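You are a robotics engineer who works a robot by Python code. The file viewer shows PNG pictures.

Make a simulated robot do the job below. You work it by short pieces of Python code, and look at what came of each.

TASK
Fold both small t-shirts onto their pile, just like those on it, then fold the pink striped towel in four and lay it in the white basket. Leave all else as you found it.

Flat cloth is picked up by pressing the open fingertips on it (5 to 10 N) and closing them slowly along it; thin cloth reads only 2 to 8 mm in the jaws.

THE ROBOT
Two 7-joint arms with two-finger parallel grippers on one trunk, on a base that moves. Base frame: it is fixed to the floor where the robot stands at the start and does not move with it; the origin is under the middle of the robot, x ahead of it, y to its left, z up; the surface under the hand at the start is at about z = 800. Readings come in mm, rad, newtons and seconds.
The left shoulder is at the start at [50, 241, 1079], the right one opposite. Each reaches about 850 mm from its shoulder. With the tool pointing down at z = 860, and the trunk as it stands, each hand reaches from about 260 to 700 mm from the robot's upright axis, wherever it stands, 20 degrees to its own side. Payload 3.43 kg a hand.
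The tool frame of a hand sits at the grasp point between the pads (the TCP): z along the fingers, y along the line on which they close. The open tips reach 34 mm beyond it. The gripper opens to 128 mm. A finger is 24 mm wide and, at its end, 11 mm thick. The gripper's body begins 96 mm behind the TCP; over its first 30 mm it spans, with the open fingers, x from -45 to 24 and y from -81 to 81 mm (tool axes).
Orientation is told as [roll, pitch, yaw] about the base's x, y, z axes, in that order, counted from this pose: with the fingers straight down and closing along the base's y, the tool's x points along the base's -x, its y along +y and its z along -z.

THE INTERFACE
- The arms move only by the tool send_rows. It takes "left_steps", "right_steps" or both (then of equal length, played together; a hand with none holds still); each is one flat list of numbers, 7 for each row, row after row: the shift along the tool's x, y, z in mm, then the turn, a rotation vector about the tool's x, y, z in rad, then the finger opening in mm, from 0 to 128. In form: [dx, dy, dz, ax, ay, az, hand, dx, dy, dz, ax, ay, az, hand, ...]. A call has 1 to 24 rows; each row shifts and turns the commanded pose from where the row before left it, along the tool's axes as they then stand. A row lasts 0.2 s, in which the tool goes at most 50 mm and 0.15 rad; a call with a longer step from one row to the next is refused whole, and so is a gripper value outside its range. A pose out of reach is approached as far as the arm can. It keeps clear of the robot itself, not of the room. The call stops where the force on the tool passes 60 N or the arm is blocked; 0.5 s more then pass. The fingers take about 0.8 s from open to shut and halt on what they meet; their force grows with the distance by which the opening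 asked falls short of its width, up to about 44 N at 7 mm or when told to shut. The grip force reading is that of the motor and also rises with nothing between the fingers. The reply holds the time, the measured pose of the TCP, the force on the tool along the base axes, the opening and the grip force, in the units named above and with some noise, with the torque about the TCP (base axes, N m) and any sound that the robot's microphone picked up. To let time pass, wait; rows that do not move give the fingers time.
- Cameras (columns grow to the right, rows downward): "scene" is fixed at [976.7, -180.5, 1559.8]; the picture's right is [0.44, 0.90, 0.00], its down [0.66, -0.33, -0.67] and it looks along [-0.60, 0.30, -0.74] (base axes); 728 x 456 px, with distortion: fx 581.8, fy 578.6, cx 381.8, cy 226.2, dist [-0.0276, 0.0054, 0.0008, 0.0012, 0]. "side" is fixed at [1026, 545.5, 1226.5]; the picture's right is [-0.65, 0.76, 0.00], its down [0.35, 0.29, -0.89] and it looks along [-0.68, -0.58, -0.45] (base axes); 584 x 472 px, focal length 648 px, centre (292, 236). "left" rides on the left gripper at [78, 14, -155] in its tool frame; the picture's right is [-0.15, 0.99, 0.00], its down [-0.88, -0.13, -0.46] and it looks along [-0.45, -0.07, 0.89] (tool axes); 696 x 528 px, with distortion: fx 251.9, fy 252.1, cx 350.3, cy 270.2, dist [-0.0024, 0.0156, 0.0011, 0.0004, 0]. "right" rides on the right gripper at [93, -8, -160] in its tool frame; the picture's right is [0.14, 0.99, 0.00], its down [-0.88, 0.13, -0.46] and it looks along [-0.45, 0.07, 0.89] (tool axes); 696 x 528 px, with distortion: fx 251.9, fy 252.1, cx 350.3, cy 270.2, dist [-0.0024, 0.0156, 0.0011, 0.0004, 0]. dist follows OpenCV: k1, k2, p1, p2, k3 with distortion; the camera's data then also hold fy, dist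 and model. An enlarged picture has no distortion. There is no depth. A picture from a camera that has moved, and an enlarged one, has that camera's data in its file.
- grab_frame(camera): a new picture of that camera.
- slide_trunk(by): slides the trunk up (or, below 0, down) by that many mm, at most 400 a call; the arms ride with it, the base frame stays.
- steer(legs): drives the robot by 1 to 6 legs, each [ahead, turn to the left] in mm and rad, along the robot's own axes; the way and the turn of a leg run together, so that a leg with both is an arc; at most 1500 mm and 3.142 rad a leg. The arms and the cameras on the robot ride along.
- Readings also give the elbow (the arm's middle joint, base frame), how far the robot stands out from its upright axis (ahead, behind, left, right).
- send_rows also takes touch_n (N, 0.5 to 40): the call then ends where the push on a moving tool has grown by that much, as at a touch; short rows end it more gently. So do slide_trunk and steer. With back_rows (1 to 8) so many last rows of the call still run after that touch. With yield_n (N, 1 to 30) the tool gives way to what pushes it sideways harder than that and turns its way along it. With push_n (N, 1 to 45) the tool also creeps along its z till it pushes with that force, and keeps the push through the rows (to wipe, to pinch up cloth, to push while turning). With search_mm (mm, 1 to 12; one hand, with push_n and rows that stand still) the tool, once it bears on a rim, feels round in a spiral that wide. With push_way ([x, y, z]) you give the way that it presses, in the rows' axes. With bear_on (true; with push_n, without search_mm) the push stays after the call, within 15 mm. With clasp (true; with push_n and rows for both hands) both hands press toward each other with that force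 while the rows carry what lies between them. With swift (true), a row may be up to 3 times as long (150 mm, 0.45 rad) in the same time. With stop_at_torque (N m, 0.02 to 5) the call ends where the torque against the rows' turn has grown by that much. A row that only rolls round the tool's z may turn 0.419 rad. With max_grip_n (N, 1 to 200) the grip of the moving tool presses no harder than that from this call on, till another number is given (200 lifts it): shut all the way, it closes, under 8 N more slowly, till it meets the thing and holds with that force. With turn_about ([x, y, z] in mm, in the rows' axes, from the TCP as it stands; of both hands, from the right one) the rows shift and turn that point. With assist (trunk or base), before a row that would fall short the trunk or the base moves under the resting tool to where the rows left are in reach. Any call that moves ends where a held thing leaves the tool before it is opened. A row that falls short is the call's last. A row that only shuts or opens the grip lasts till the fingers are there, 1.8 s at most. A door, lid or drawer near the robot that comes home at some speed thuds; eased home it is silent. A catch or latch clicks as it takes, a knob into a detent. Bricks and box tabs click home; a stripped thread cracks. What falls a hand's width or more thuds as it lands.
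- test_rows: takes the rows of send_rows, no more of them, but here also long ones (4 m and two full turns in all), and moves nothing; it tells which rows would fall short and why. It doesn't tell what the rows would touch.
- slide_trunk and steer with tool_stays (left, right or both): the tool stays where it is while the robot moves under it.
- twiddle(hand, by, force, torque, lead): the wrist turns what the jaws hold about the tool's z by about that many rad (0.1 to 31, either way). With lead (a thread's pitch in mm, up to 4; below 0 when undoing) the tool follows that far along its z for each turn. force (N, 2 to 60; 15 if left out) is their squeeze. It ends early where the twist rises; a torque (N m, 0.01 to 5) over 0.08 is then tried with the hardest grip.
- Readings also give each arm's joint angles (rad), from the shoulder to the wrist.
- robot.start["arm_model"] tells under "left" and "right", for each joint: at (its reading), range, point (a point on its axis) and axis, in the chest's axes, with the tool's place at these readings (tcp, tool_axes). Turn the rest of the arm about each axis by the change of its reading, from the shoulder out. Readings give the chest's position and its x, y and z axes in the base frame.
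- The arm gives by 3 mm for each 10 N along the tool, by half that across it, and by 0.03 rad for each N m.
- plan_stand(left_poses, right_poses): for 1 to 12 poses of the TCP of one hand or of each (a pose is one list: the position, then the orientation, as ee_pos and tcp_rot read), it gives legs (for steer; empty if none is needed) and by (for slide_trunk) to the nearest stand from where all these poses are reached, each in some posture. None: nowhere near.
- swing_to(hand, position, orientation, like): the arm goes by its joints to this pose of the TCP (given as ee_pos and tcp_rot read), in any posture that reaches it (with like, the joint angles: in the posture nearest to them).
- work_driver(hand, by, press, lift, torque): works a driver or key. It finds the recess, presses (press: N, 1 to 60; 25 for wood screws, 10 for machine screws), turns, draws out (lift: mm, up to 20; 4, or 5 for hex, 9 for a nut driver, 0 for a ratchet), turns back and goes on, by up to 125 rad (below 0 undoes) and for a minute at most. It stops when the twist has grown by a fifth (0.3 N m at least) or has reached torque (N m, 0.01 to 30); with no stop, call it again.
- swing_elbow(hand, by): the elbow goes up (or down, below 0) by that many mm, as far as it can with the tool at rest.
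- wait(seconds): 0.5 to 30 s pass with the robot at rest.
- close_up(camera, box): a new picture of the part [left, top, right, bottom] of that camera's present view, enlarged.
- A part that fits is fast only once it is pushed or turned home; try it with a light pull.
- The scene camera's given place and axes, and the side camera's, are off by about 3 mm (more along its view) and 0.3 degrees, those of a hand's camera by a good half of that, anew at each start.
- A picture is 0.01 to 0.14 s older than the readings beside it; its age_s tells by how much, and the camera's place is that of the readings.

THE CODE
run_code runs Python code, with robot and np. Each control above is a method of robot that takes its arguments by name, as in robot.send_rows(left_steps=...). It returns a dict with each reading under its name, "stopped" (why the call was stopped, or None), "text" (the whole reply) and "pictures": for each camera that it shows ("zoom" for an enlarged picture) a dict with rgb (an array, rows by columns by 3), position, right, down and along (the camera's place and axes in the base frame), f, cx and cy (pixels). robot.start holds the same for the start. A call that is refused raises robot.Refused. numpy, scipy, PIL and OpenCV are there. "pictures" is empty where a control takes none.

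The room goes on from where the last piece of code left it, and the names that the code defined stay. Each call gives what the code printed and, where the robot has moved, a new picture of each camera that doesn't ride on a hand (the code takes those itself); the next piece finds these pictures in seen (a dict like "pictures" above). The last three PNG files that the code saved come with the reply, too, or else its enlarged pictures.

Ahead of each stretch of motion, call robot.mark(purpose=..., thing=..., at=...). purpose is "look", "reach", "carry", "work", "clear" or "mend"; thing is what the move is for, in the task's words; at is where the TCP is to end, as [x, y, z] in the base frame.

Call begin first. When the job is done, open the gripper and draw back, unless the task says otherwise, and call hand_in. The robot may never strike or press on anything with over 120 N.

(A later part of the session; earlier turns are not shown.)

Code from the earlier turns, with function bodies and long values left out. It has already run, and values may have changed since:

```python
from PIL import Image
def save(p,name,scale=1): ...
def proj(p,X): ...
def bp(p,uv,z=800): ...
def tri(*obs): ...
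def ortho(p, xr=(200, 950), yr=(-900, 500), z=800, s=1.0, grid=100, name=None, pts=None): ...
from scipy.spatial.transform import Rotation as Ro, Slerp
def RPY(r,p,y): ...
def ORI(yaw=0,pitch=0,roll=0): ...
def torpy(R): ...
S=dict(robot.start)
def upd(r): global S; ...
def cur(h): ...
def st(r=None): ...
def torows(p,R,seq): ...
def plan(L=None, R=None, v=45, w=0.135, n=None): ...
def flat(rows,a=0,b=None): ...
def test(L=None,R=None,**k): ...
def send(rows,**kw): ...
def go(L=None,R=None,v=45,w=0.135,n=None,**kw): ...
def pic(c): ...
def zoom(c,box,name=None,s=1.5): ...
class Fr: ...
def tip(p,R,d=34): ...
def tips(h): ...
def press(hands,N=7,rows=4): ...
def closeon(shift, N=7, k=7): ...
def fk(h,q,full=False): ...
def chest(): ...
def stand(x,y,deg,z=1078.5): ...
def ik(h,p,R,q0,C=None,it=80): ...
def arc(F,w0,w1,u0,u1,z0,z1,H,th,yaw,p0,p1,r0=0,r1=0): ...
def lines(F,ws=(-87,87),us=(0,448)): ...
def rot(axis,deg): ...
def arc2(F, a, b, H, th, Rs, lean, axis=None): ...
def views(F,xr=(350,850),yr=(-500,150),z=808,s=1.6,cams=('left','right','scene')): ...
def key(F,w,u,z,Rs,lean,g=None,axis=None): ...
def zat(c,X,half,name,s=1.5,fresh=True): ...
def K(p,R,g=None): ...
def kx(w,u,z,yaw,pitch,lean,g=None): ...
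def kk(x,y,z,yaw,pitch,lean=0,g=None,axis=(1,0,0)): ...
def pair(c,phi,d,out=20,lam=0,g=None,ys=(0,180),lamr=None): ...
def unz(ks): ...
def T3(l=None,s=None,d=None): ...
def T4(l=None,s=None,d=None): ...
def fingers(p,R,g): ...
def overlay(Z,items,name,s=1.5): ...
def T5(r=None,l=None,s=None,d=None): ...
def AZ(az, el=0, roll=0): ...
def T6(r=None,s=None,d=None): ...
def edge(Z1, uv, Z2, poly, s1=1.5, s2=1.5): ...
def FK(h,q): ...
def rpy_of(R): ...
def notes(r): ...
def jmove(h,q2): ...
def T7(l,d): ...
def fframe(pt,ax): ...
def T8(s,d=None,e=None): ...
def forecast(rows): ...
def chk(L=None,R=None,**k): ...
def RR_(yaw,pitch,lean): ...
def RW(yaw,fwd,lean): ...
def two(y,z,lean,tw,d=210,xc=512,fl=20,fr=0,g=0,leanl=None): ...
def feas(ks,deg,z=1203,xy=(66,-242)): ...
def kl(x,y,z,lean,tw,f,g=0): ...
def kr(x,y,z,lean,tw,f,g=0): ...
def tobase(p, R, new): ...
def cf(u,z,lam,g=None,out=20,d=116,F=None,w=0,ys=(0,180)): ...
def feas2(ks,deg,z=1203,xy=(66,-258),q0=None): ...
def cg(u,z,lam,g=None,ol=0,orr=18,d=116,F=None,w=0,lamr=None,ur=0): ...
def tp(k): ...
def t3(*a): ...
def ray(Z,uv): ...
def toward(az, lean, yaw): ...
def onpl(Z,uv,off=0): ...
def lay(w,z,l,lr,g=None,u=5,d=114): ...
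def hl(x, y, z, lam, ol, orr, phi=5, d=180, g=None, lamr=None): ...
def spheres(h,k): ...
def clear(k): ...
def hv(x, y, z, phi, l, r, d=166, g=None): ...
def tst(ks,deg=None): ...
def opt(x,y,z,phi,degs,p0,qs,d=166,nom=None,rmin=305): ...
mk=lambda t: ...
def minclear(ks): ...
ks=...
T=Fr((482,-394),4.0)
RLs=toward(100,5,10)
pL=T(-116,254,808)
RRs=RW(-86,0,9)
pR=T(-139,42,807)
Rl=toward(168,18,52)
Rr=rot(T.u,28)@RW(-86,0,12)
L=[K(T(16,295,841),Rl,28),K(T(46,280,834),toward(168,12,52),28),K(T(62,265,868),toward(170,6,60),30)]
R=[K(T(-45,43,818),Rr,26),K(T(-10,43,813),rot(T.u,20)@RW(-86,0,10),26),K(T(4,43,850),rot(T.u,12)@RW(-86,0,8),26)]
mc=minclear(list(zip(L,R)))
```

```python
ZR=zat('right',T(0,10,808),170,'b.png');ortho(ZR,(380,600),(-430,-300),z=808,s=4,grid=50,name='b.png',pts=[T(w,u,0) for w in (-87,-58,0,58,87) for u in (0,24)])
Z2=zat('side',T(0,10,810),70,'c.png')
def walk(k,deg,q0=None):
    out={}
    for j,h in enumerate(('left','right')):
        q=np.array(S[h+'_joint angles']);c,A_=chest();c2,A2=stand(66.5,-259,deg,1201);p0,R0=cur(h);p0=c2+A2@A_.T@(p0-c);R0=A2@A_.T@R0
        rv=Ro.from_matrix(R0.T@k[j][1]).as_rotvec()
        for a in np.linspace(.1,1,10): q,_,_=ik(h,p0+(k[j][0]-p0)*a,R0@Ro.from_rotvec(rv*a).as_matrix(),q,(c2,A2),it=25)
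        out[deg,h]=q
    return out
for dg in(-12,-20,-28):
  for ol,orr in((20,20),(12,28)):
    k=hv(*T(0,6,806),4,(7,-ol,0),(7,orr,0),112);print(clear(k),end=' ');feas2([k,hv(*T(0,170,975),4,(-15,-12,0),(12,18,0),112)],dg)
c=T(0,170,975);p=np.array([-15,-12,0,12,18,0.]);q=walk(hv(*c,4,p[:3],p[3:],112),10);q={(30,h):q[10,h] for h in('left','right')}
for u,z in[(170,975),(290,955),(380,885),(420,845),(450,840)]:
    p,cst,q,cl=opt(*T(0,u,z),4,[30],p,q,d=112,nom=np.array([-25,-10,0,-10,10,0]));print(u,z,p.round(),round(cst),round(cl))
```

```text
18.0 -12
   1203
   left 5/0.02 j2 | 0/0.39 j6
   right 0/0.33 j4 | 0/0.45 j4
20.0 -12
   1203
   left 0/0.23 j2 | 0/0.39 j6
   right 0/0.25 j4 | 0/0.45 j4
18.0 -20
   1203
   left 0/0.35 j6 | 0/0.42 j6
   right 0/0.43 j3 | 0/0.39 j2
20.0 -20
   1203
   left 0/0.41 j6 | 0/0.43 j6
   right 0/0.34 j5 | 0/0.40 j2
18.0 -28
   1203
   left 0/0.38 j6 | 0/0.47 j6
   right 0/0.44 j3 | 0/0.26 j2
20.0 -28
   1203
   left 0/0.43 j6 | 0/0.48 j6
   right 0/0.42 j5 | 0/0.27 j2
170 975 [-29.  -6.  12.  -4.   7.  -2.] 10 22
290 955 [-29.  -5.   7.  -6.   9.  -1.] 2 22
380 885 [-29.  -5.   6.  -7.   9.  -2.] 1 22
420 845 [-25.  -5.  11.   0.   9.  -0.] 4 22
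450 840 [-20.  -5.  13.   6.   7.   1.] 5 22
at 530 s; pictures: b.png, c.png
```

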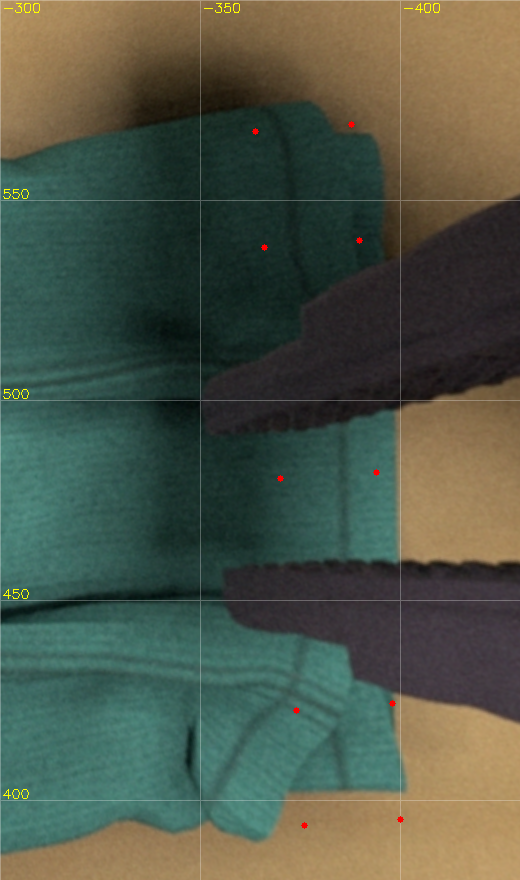

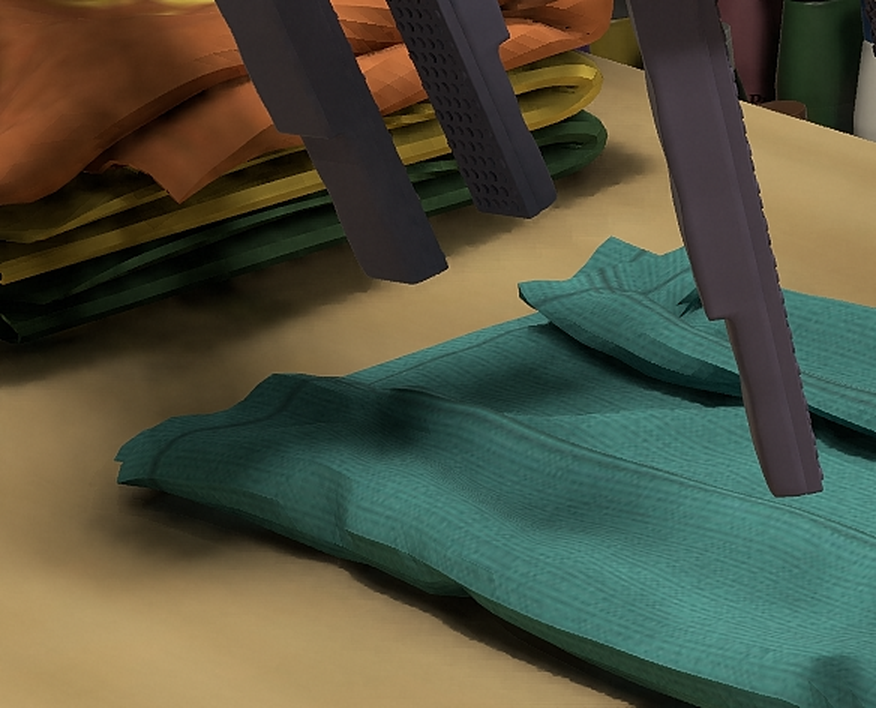

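```python
robot.mark(purpose='reach',thing='teal t-shirt',at=[548,-388,838])
# hands first, so that the turn carries them over the hem and not over the pile
tgt=hv(*T(0,25,905),4,(8,-20,0),(8,20,0),130,36)
pre=[tobase(t[0],t[1],(66.5,-259,-19))+(36,) for t in tgt]
print([tp(p)[0].round() for p in pre])
mid=(K((555,-130,905),RW(45,-6,0),34),K((455,-300,890),RW(-118,12,6),32))
now=tuple(cur(h) for h in('left','right'))
mc=minclear([now,mid,pre]);print(mc);L,R=unz([mid,pre]);chk(L,R)
```

```text
[array([ 549., -172.,  905.]), array([ 433., -230.,  905.])]
[9.0, 14.0]
10 rows; every row is in reach
   left lowest elbow (0, array([ 380.,  112., 1148.])) limit margin (np.float64(0.18), 'j6', 9) q end [ 1.43  0.11 -1.44  0.9  -1.47  1.83 -1.9 ]
   right lowest elbow (0, array([ 408., -633., 1246.])) limit margin (np.float64(0.29), 'j4', 9) q end [ 1.87  0.36 -2.01  2.22 -1.92  0.97  1.6 ]
at 530 s; pictures: scene, side
```

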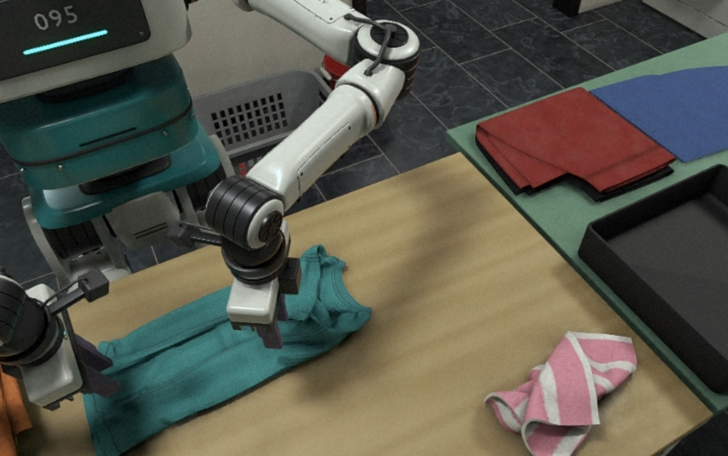

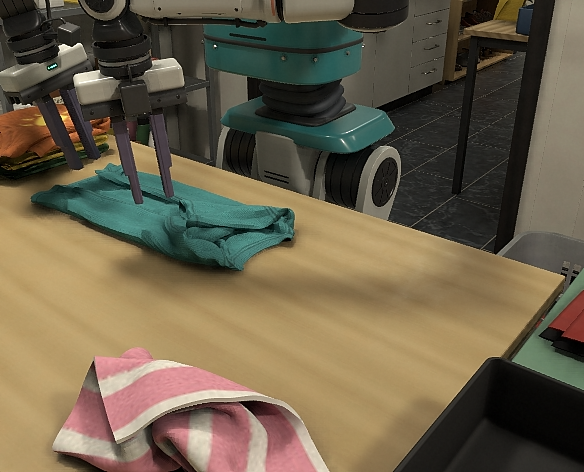

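```python
mid=(K((560,-125,905),RW(48,-10,-3),34),K((445,-315,890),RW(-122,16,8),32))
mc=minclear([now,mid,pre]);print(mc);L,R=unz([mid,pre])
if chk(L,R) and min(mc)>14:
    r=go(L,R);r=upd(robot.steer(legs=[[0,-0.396]]));notes(r);st()
    g1=hv(*T(0,10,840),4,(12,-20,0),(12,20,0),113,36);g2=hv(*T(0,9,811),4,(12,-20,0),(12,20,0),113,36)
    L,R=unz([g1,g2])
    if chk(L,R,n=[0,2]):
        r=go(L[:1],R[:1]);st()
        ZL=zat('left',T(0,10,808),200,'b.png');overlay(ZL,[tp(g2[0]),tp(g2[1])],'b.png')
        Z2=zat('side',T(0,-20,850),90,'c.png');overlay(Z2,[tp(g2[0]),tp(g2[1])],'c.png')
```

```text
[26.0, 36.0]
11 rows; every row is in reach
   left lowest elbow (0, array([ 379.,  112., 1147.])) limit margin (np.float64(0.18), 'j6', 10) q end [ 1.43  0.11 -1.44  0.9  -1.48  1.83 -1.9 ]
   right lowest elbow (0, array([ 405., -638., 1244.])) limit margin (np.float64(0.21), 'j4', 5) q end [ 1.83  0.38 -1.97  2.22 -1.93  1.02  1.58]
  ! stops so far: 2
t 535.1 stop None base [65.4, -255.9, -0.321] chest [66.8, -258.5, 1200.9]
  left [ 557.6 -362.7  936.2] rpy [ 8.4 19.7  7.3] F [-1.5 -0.2  1.8] w 35.3 gf 0.0 elb [487.0, -129.0, 1159.0] q [ 1.43  0.11 -1.44  0.9  -1.48  1.83 -1.9 ]
  right [ 405.6 -374.2  936. ] rpy [  -8.2   19.7 -178.2] F [-1.5 -2.  -0.8] w 36.0 gf 0.0 elb [280.0, -688.0, 1263.0] q [ 1.81  0.38 -1.96  2.22 -1.94  1.04  1.58]
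4 rows; every row is in reach
   left lowest elbow (3, array([ 450., -197., 1122.])) limit margin (np.float64(0.21), 'j6', 0) q end [ 1.31 -0.14 -1.53  0.49 -1.56  1.73 -2.08]
   right lowest elbow (3, array([ 272., -708., 1195.])) limit margin (np.float64(0.32), 'j4', 0) q end [ 1.59  0.45 -2.1   2.11 -2.23  0.87  1.58]
t 536.0 stop None base [65.4, -255.9, -0.321] chest [66.8, -258.7, 1205.3]
  left [ 549.  -385.6  871. ] rpy [12.6 19.6  8.2] F [-0.6  0.6  3.1] w 35.3 gf 0.0 elb [460.0, -185.0, 1136.0] q [ 1.34 -0.09 -1.52  0.6  -1.54  1.76 -2.02]
  right [ 413.4 -396.2  870.5] rpy [-12.9  19.5 179.7] F [-2.  -0.8 -0.5] w 36.0 gf 0.0 elb [268.0, -712.0, 1214.0] q [ 1.64  0.47 -2.07  2.15 -2.16  0.89  1.55]
at 536 s; pictures: scene, side, b.png, c.png
```

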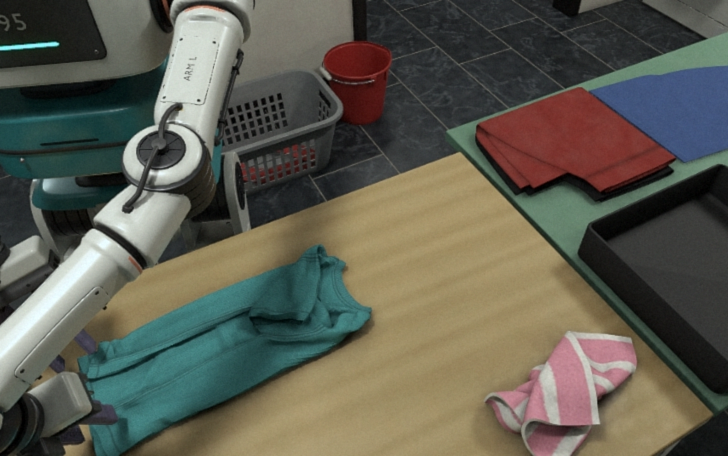

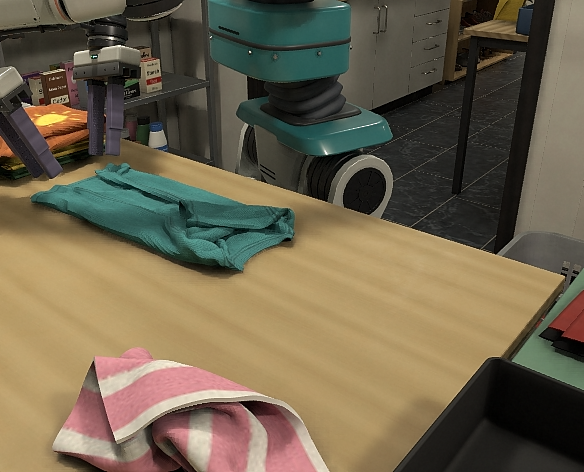

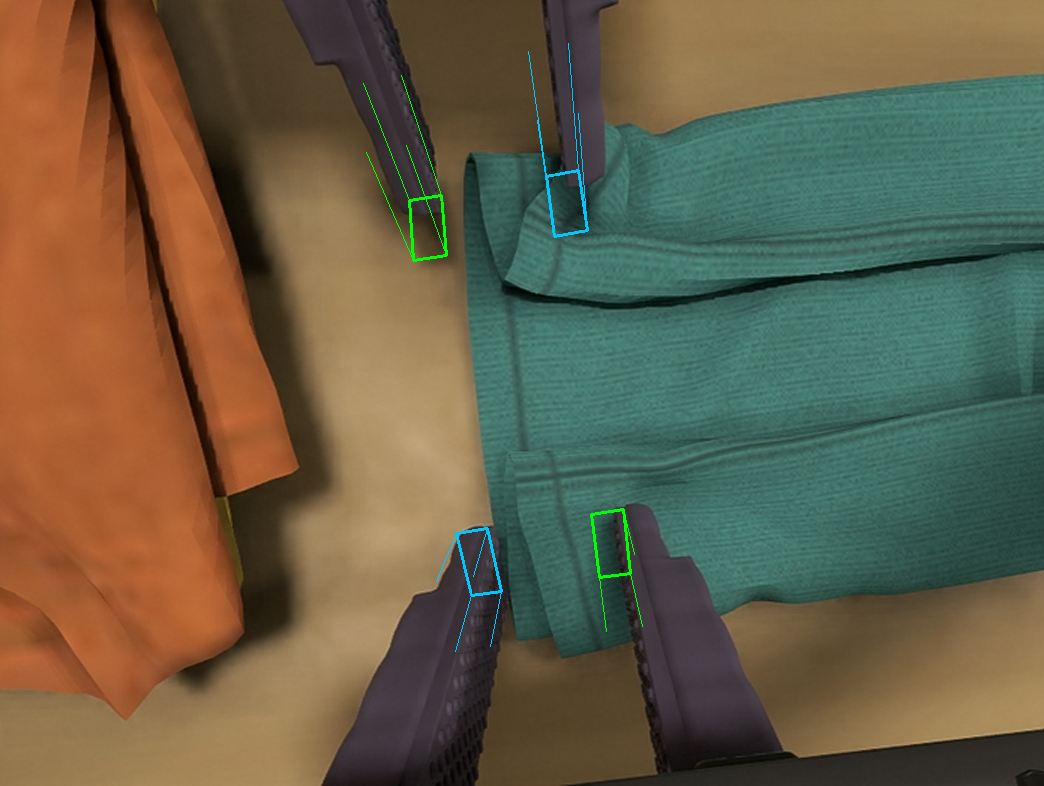

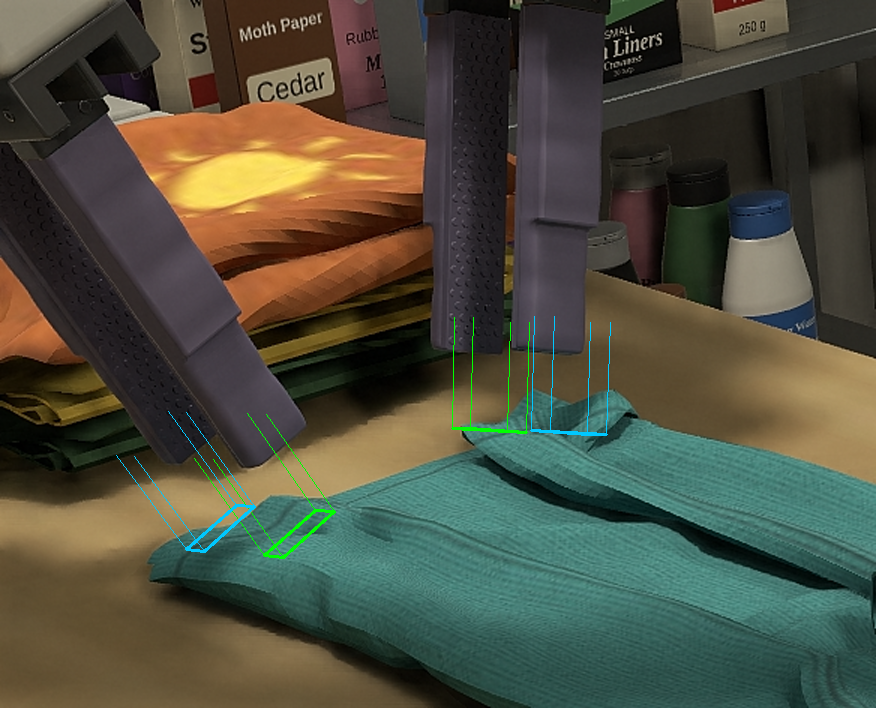

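```python
L=[K(T(60,5,810),g2[0][1],36)];R=[K(T(-51,13,810),g2[1][1],36)]
r=go(L,R,n=[2]);r=press(['left','right'],7,3);print(tips('left'),tips('right'))
r=closeon({'left':15,'right':-15},7);notes(r);st();print(T.inv(tips('left')),T.inv(tips('right')),tips('left')[2],tips('right')[2])
ZL=zat('left',T(0,10,808),200,'b.png');ZR=zat('right',T(0,10,808),200,'a.png');Z2=zat('side',T(0,-20,850),90,'c.png')
```

```text
[ 542.05291392 -385.56768643  809.50700953] [ 430.37072415 -383.97564497  809.92192431]
  ! left joints allow a turn about the tool's z of: [0.873, -5.061]
  ! right joints allow a turn about the tool's z of: [2.443, -5.236]
  ! stops so far: 2
t 539.8 stop None base [65.4, -256.0, -0.321] chest [65.9, -259.0, 1205.4]
  left [ 549.9 -376.1  838.1] rpy [13.  19.4  8.5] F [-1.4 -2.7  6.3] w 5.3 gf 11.4 elb [455.0, -185.0, 1121.0] q [ 1.29 -0.09 -1.54  0.55 -1.57  1.72 -2.06]
  right [ 420.6 -375.7  838.7] rpy [-12.7  19.7 179.7] F [-0.9 -5.2  4.1] w 3.3 gf 6.7 elb [284.0, -692.0, 1184.0] q [ 1.53  0.39 -2.06  2.06 -2.24  0.9   1.59]
[57.4 19.9] [-48.3  29.2] 806.8576156281331 807.4774601974617
at 540 s; pictures: scene, side, b.png, a.png, c.png
```

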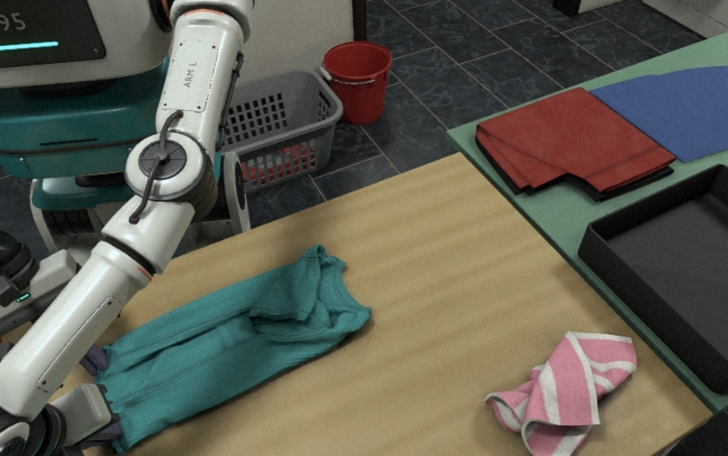

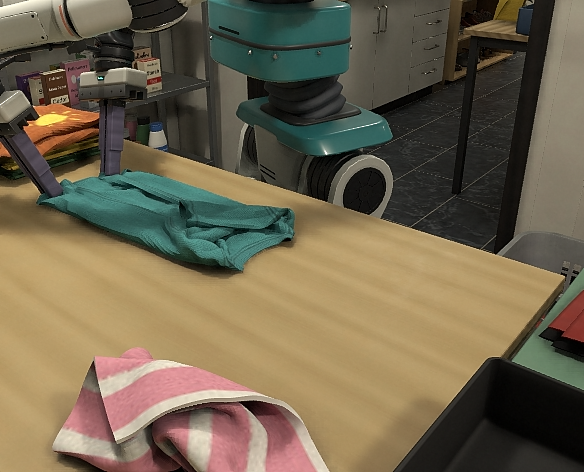

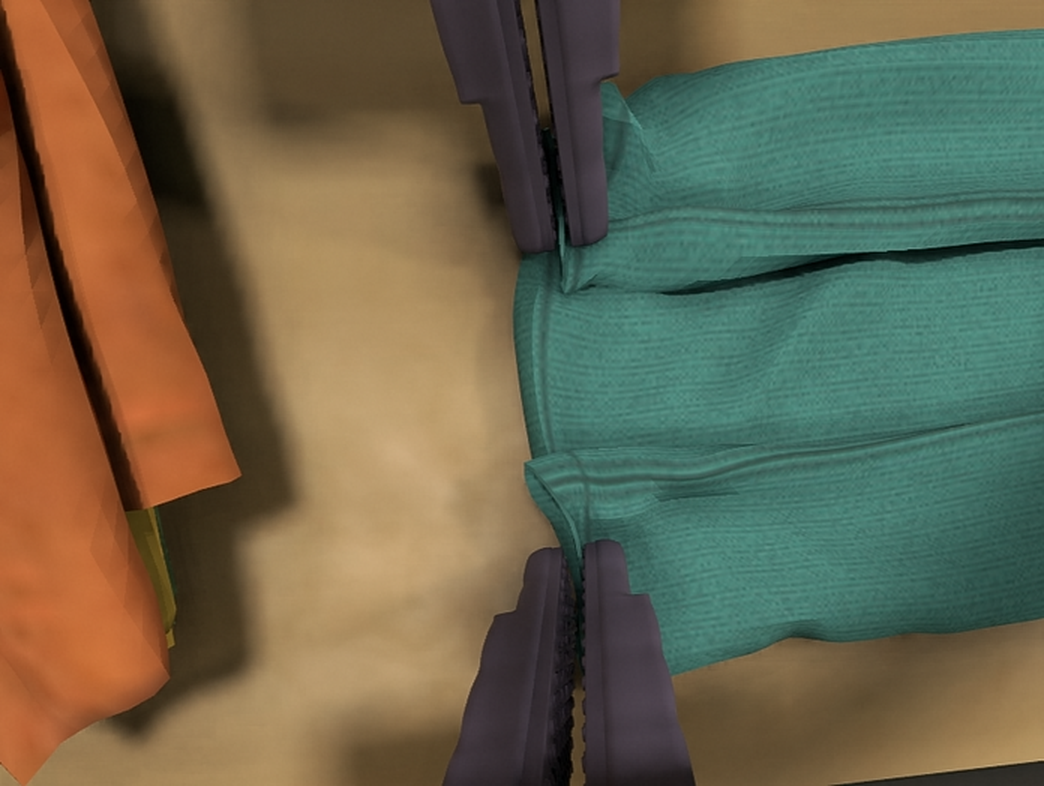

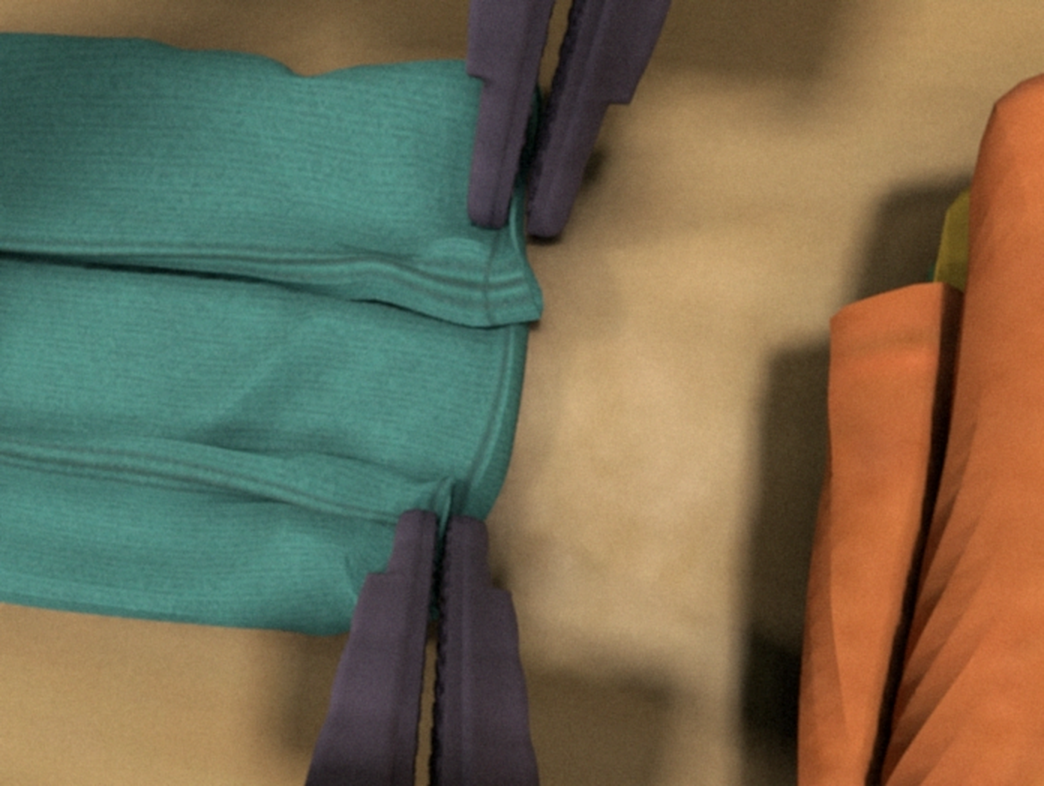

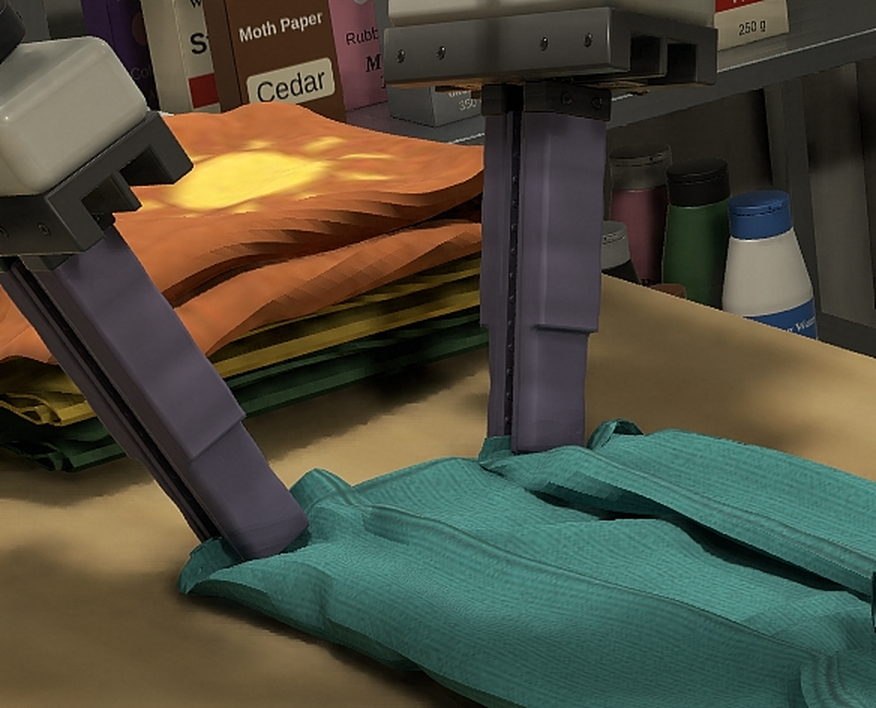

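```python
def hx(u,z,p,th,g=None,d=108):
    k=hv(*T(4,u,z),4,p[:3],p[3:],d,g);o=T.u*4.5*np.cos(np.radians(th))+np.array([0,0,-4.5*np.sin(np.radians(th))])
    return (k[0][0]-o,k[0][1],g),(k[1][0]+o,k[1][1],g)
pa=np.array([12,-20,0,12,20,0.]);pt_=np.array([-22,-10,6,4,13,0.])
q={(-18,h):np.array(S[h+'_joint angles']) for h in('left','right')}
k=hx(190,972,pt_,80)
for j,h in enumerate(('left','right')):
    q[-18,h]=walk(k,-18)[-18,h];qq=q[-18,h]
    for dg in np.linspace(-12,30,8): qq=ik(h,k[j][0],k[j][1],qq,stand(66.5,-259,dg,1203))[0]
    q[30,h]=qq
pt_,cst,q,cl=opt(*T(4,190,972),4,[-18,30],pt_,q,d=108,nom=np.array([-15,-10,0,0,10,0]));print(pt_.round(),cst,cl)
ks=[hx(u,z,pa+(pt_-pa)*a,th) for u,z,a,th in[(30,830,.05,8),(48,868,.2,20),(85,920,.45,42),(135,956,.75,63),(190,972,1,80)]]
now=tuple(cur(h) for h in('left','right'));mc=minclear([now]+ks);print(mc);L,R=unz(ks);ok=chk(L,R,v=32)
```

```text
Traceback (most recent call last):
  File "code235", line 6, in <module>
    k=hx(190,972,pt_,80)
  File "code235", line 2, in hx
    k=hv(*T(4,u,z),4,p[:3],p[3:],d,g);o=T.u*4.5*np.cos(np.radians(th))+np.array([0,0,-4.5*np.sin(np.radians(th))])
                                        ~~~~~~~~~~~~~~~~~~~~~~~~~~~~~~^~~~~~~~~~~~~~~~~~~~~~~~~~~~~~~~~~~~~~~~~~~~
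ValueError: operands could not be broadcast together with shapes (2,) (3,)
at 540 s; pictures: none, as the robot has not moved
```

```python
def hx(u,z,p,th,g=None,d=108):
    k=hv(*T(4,u,z),4,p[:3],p[3:],d,g);o=np.r_[T.u[:2],0]*4.5*np.cos(np.radians(th))+np.array([0,0,-4.5*np.sin(np.radians(th))])
    return (k[0][0]-o,k[0][1],g),(k[1][0]+o,k[1][1],g)
q={}
k=hx(190,972,pt_,80)
for j,h in enumerate(('left','right')):
    q[-18,h]=walk(k,-18)[-18,h];qq=q[-18,h]
    for dg in np.linspace(-12,30,8): qq=ik(h,k[j][0],k[j][1],qq,stand(66.5,-259,dg,1203))[0]
    q[30,h]=qq
pt_,cst,q,cl=opt(*T(4,190,972),4,[-18,30],pt_,q,d=108,nom=np.array([-15,-10,0,0,10,0]));print(pt_.round(),cst,cl)
ks=[hx(u,z,pa+(pt_-pa)*a,th) for u,z,a,th in[(30,830,.05,8),(48,868,.2,20),(85,920,.45,42),(135,956,.75,63),(190,972,1,80)]]
now=tuple(cur(h) for h in('left','right'));mc=minclear([now]+ks);print(mc);L,R=unz(ks)
if chk(L,R,v=32) and min(mc)>8 and cst<40:
    robot.mark(purpose='work',thing='teal t-shirt',at=[float(v) for v in L[-1][0]])
    r=go(L,R,v=32);notes(r);st();zat('side',T(0,200,880),150,'c.png')
```

```text
[-30.  -9.   4.   2.   5.  -0.] 4.437948328578779 22.265708889297613
[8.0, -3.0, -6.0, -3.0, 16.0]
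11 rows; every row is in reach
   left lowest elbow (0, array([ 472., -151., 1129.])) limit margin (np.float64(0.29), 'j6', 0) q end [ 1.19  1.19 -1.12  1.96 -1.28  1.33 -2.  ]
   right lowest elbow (0, array([ 286., -689., 1201.])) limit margin (np.float64(0.18), 'j2', 10) q end [ 1.83 -0.22 -1.68  1.57 -1.39  1.35  1.39]
at 540 s; pictures: scene, side
```

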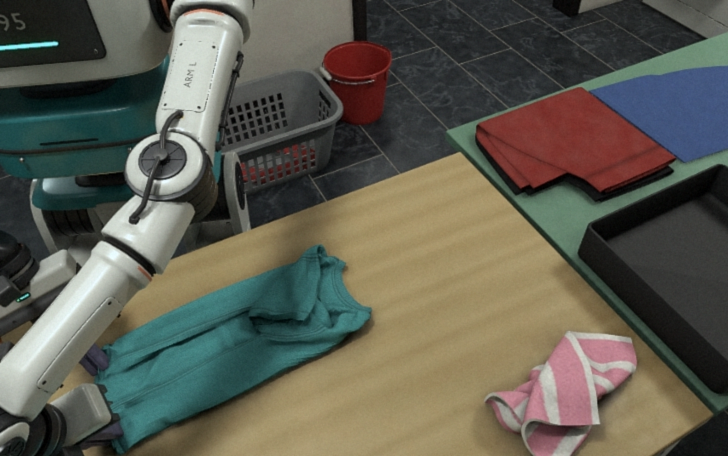

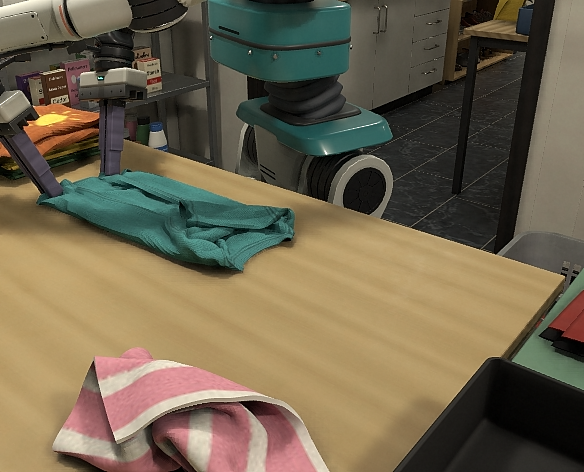

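```python
def mix(a,b):
    p=pa+(pt_-pa)*a;p[[1,4]]=(pa+(pt_-pa)*b)[[1,4]];return p
ks=[hx(u,z,mix(a,b),th) for u,z,a,b,th in[(30,830,.12,-.1,8),(48,868,.35,0,20),(85,920,.65,.25,42),(135,956,.88,.62,63),(190,972,1,1,80)]]
mc=minclear([now]+ks);print(mc);L,R=unz(ks)
if chk(L,R,v=32) and min(mc)>8:
    robot.mark(purpose='work',thing='teal t-shirt',at=[float(v) for v in L[-1][0]])
    r=go(L,R,v=32);notes(r);st();zat('side',T(0,200,880),150,'c.png')
```

```text
[12.0, 22.0, 22.0, 27.0, 16.0]
11 rows; every row is in reach
   left lowest elbow (0, array([ 475., -138., 1126.])) limit margin (np.float64(0.31), 'j6', 0) q end [ 1.18  1.19 -1.1   1.96 -1.28  1.34 -2.  ]
   right lowest elbow (0, array([ 286., -689., 1195.])) limit margin (np.float64(0.18), 'j2', 10) q end [ 1.8  -0.22 -1.66  1.57 -1.41  1.38  1.39]
  ! left joints allow a turn about the tool's z of: [0.873, -5.061]
  ! right joints allow a turn about the tool's z of: [1.571, -4.363]
  ! stops so far: 2
t 542.5 stop None base [65.3, -256.0, -0.322] chest [66.7, -259.3, 1205.1]
  left [ 530.6 -183.4 1002.4] rpy [-29.4  10.4   3.5] F [-1.3 -0.8 -0.8] w 4.6 gf 9.4 elb [396.0, 183.0, 1162.0] q [ 1.16  1.2  -1.09  1.97 -1.29  1.33 -2.  ]
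  right [ 417.4 -208.8  999.3] rpy [  -2.6    4.2 -176.6] F [-1.2 -1.6 -2.4] w 3.0 gf 6.9 elb [342.0, -513.0, 1266.0] q [ 1.78 -0.22 -1.65  1.56 -1.43  1.4   1.39]
at 543 s; pictures: scene, side, c.png
```

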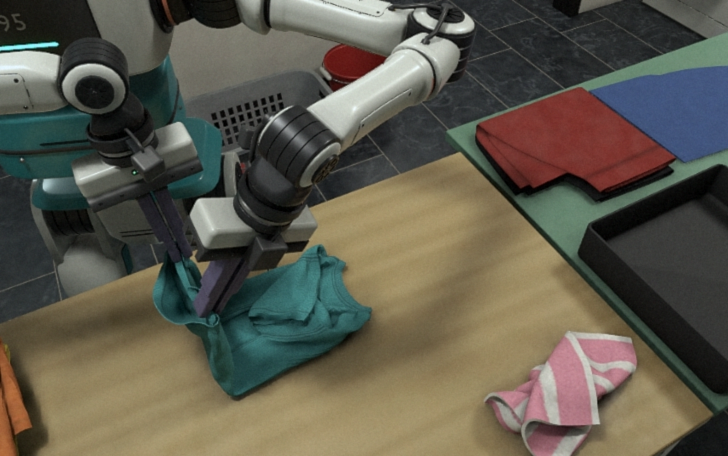

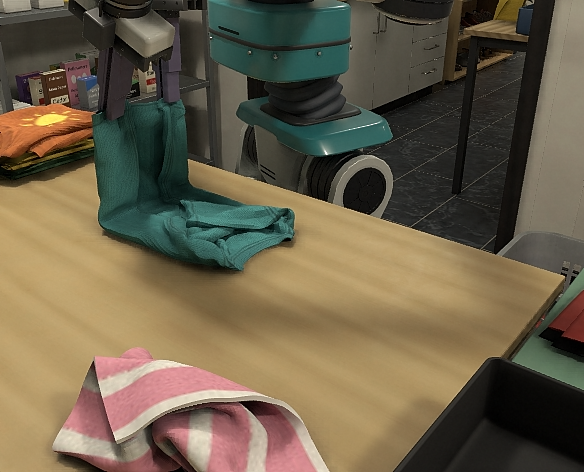

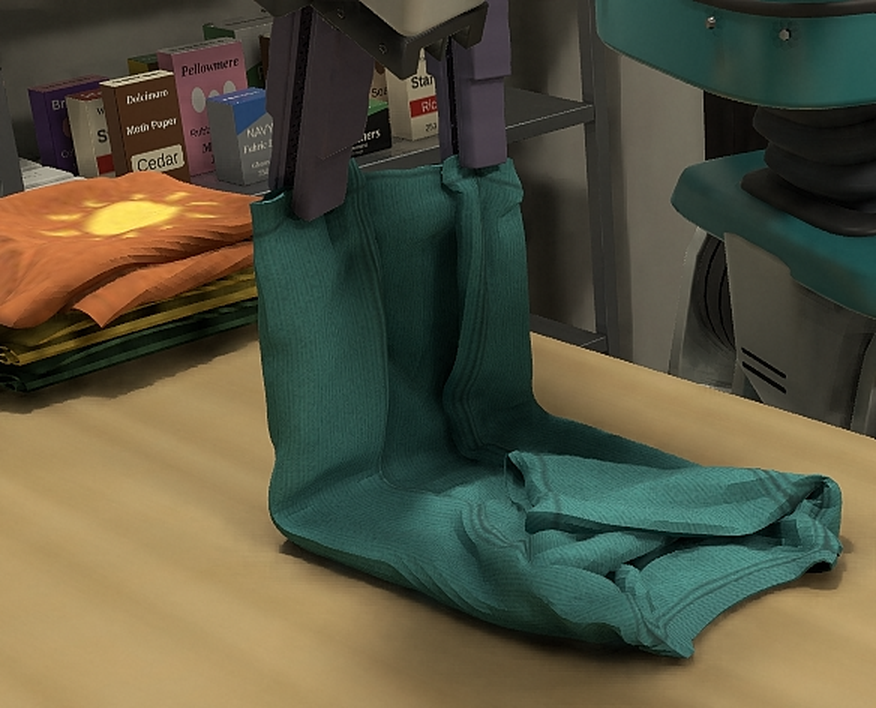

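```python
r=upd(robot.steer(legs=[[0,0.86]],tool_stays='both'));notes(r);st();print(T.inv(tips('left')),T.inv(tips('right')))
dg=round(np.degrees(S['base'][2]) if 'base' in S else 30.5,1);print(dg)
q={(30.5,h):np.array(S[h+'_joint angles']) for h in('left','right')};p=pt_.copy();ks=[];PS=[]
for u,z,th in[(250,974,98),(310,955,118),(362,916,140),(394,874,158),(404,848,168)]:
    p,cst,q,cl=opt(*T(2,u,z),4,[30.5],p,q,d=114,nom=np.array([-32,-8,0,-10,8,0]));print(u,z,p.round(),round(cst),round(cl));PS.append(p)
    k=hx(u,z,p,th,d=114);ks.append(tuple((a[0]-np.r_[T.w[:2],0]*2,a[1],a[2]) for a in k))
now=tuple(cur(h) for h in('left','right'));mc=minclear([now]+ks);print(mc);L,R=unz(ks);ok=chk(L,R,v=32)
```

```text
! stops so far: 2
t 550.8 stop None base [67.5, -258.6, 0.536] chest [66.7, -258.9, 1205.3]
  left [ 531.  -183.2 1002.5] rpy [-29.7  10.4   3.1] F [-0.1 -0.2  0.7] w 4.6 gf 9.3 elb [285.0, 49.0, 1170.0] q [ 1.43 -0.23 -1.28  0.8  -1.36  1.58 -2.54]
  right [ 417.7 -207.8  999. ] rpy [  -2.5    4.4 -176.6] F [ 1.  -0.7 -4. ] w 3.0 gf 6.4 elb [531.0, -486.0, 1281.0] q [ 1.91  0.73 -1.8   2.33 -1.48  1.4   2.05]
[ 58.  190.1] [-48.5 191.7]
30.5
250 974 [-31.  -9.   2.  -4.   6.  -0.] 1 26
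310 955 [-31.  -9.   1.  -6.   7.   0.] 0 27
362 916 [-30.  -5.   4.  -8.   9.  -1.] 1 22
394 874 [-28.  -3.   8.  -5.  11.  -1.] 2 22
404 848 [-27.  -2.  10.  -3.  11.  -0.] 2 22
[15.0, 21.0, 22.0, 22.0, 26.0]
11 rows; every row is in reach
   left lowest elbow (10, array([ 216.,  161., 1112.])) limit margin (np.float64(0.18), 'j7', 10) q end [ 1.25  0.2  -1.31  0.9  -1.46  1.47 -2.82]
   right lowest elbow (10, array([ 470., -240., 1222.])) limit margin (np.float64(0.3), 'j2', 10) q end [ 1.65 -0.1  -1.95  1.5  -1.62  1.32  2.08]
at 551 s; pictures: scene, side
```

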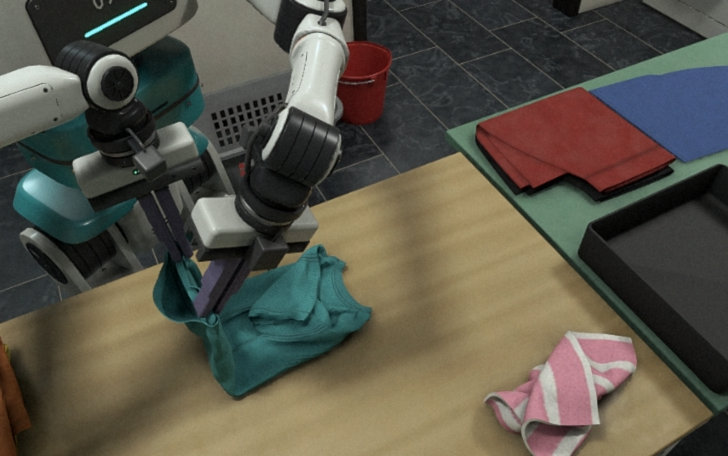

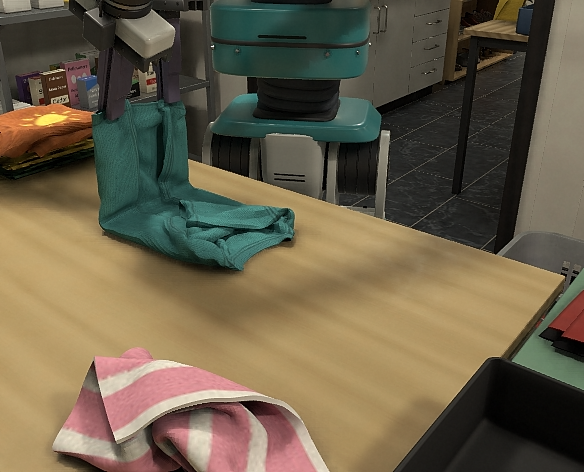

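```python
r=go(L,R,v=32);notes(r);st()
zat('side',T(0,320,840),110,'c.png')
ortho(pic('scene'),(330,600),(-230,90),z=825,s=3,grid=50,name='a.png',pts=lines(T,us=(200,430))+[T(w,u,0) for w in(-60,-30,0,30,60) for u in(220,424)])
pl_=pic('left');pr=pic('right');Image.fromarray(np.hstack([pl_['rgb'],pr['rgb']]).astype(np.uint8)).save('b.png')
```

```text
! left joints allow a turn about the tool's z of: [0.175, -5.76]
  ! right joints allow a turn about the tool's z of: [0.873, -5.061]
  ! stops so far: 2
t 553.6 stop None base [67.5, -258.6, 0.536] chest [66.6, -259.1, 1205.3]
  left [512.9  32.9 878.5] rpy [-26.7   6.8  11.3] F [-0.8 -1.6  2. ] w 4.6 gf 9.4 elb [217.0, 159.0, 1112.0] q [ 1.25  0.19 -1.31  0.88 -1.46  1.48 -2.83]
  right [392.9   2.  880.1] rpy [   2.9   11.3 -175.6] F [-0.3 -3.8  0.3] w 3.0 gf 6.8 elb [471.0, -241.0, 1218.0] q [ 1.63 -0.1  -1.94  1.5  -1.63  1.34  2.08]
at 554 s; pictures: scene, side, c.png, a.png, b.png
```

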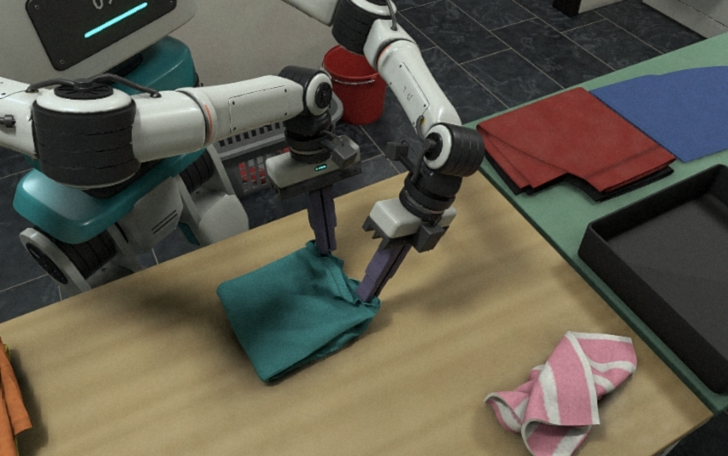

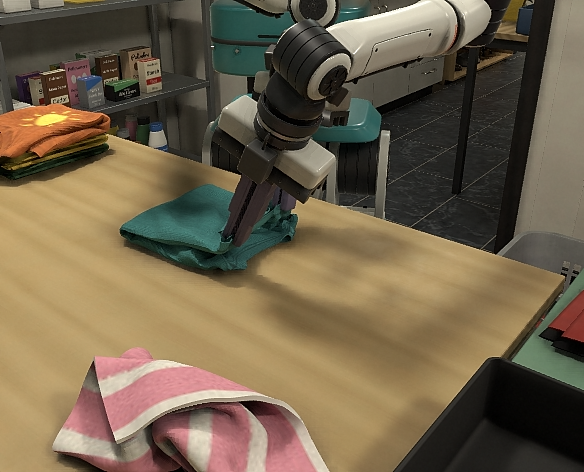

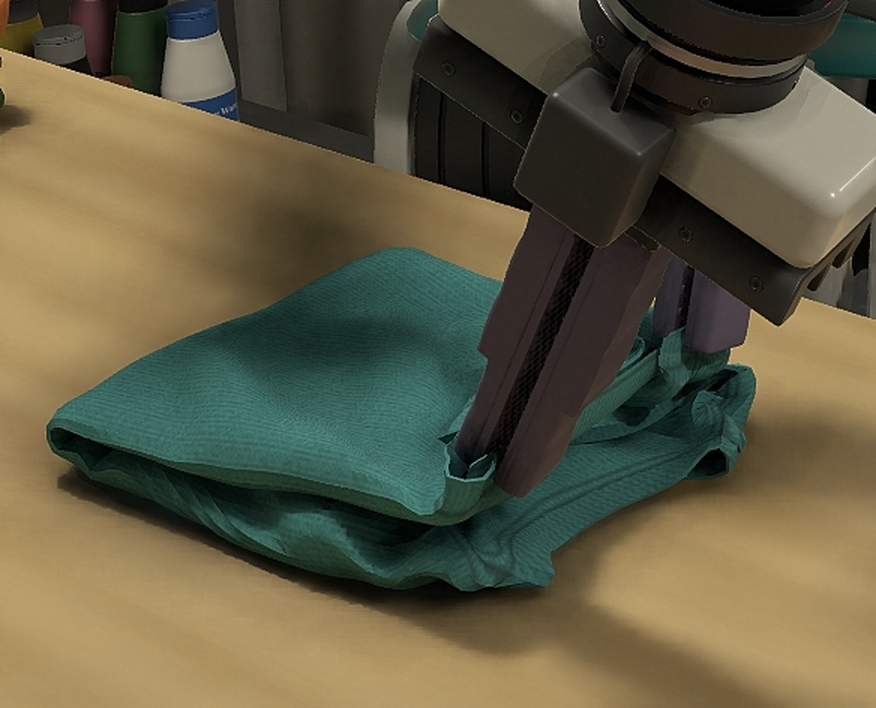

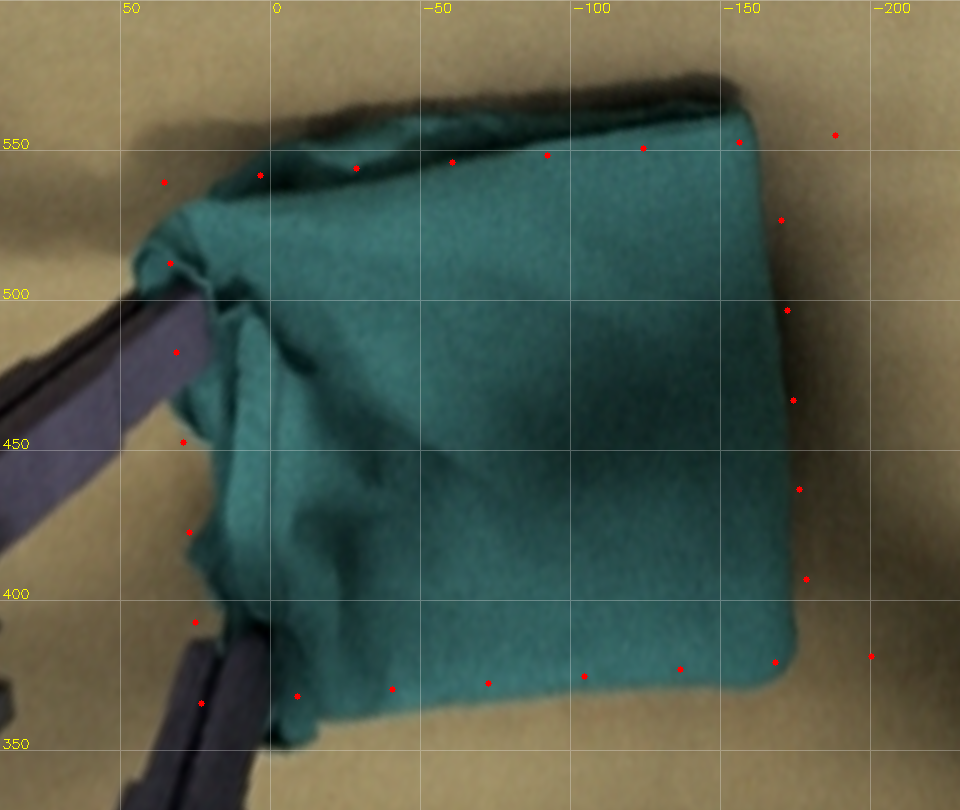

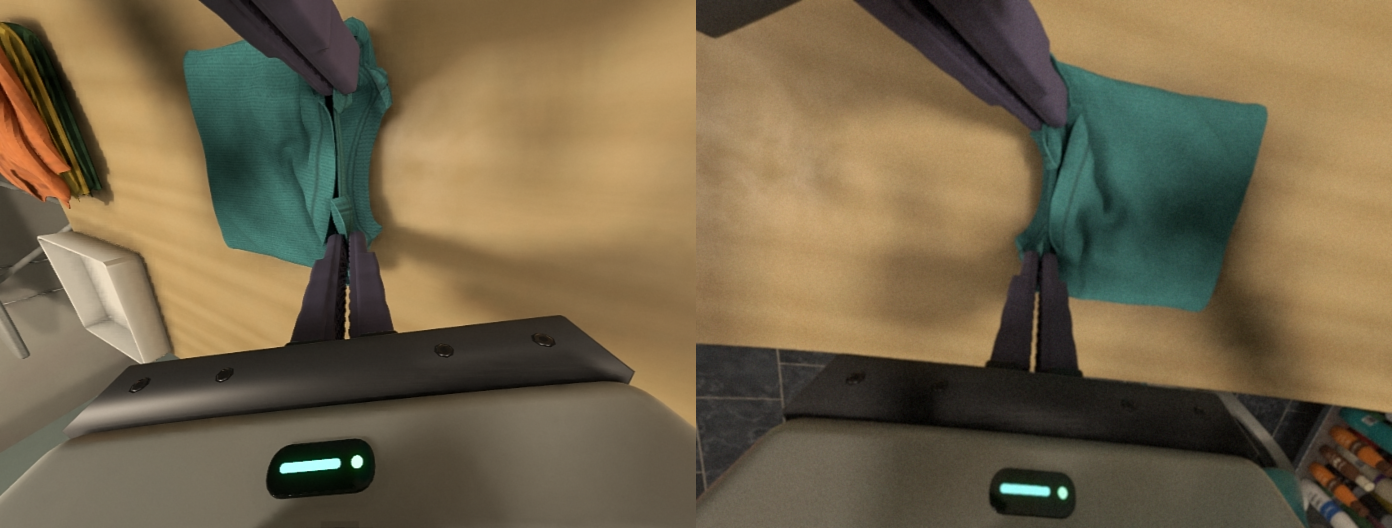

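```python
ks=[hx(410,844,np.array([-26,-3,11,-2,11,0.]),168,d=114),hx(418,843,np.array([-25,-3,12,0,11,0.]),168,30,d=114),hx(450,835,np.array([-20,-5,14,6,8,1.]),170,30,d=114),hx(452,868,np.array([-20,-5,14,6,8,1.]),170,32,d=116),hx(410,915,np.array([-22,-8,10,4,10,0.]),170,36,d=120)]
now=tuple(cur(h) for h in('left','right'));mc=minclear([now]+ks);print(mc);L,R=unz(ks)
if chk(L,R,n=[2,3,3,2,2]) and min(mc)>10:
    robot.mark(purpose='clear',thing='teal t-shirt',at=[float(v) for v in L[-1][0]])
    r=go(L,R,n=[2,3,3,2,2]);notes(r);st()
    zat('side',T(0,320,840),110,'c.png')
    ortho(pic('scene'),(330,600),(-230,90),z=825,s=3,grid=50,name='a.png',pts=lines(T,us=(200,430))+[T(w,u,0) for w in(-60,-30,0,30,60) for u in(220,424)])
    pl_=pic('left');pr=pic('right');Image.fromarray(np.hstack([pl_['rgb'],pr['rgb']]).astype(np.uint8)).save('b.png')
```

```text
[25.0, 25.0, 27.0, 27.0, 27.0]
12 rows; every row is in reach
   left lowest elbow (0, array([ 219.,  158., 1113.])) limit margin (np.float64(0.17), 'j7', 7) q end [ 1.41  0.08 -1.33  0.74 -1.45  1.68 -2.8 ]
   right lowest elbow (7, array([ 474., -244., 1201.])) limit margin (np.float64(0.3), 'j2', 1) q end [ 1.75  0.02 -1.83  1.65 -1.6   1.33  2.11]
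  ! left joints allow a turn about the tool's z of: [0.175, -5.76]
  ! right joints allow a turn about the tool's z of: [0.873, -5.061]
  ! stops so far: 2
t 557.4 stop None base [67.5, -258.6, 0.536] chest [66.7, -259.0, 1203.7]
  left [520.   36.4 947.7] rpy [-20.6  10.7  10.7] F [-0.1 -1.1  0.4] w 35.6 gf 0.1 elb [245.0, 140.0, 1159.0] q [ 1.41  0.09 -1.33  0.77 -1.44  1.67 -2.78]
  right [391.7   3.9 948. ] rpy [  -4.3   10.2 -176.7] F [-0.7 -2.5 -1.7] w 36.0 gf 0.0 elb [488.0, -272.0, 1259.0] q [ 1.77  0.02 -1.84  1.66 -1.59  1.32  2.12]
at 557 s; pictures: scene, side, c.png, a.png, b.png
```

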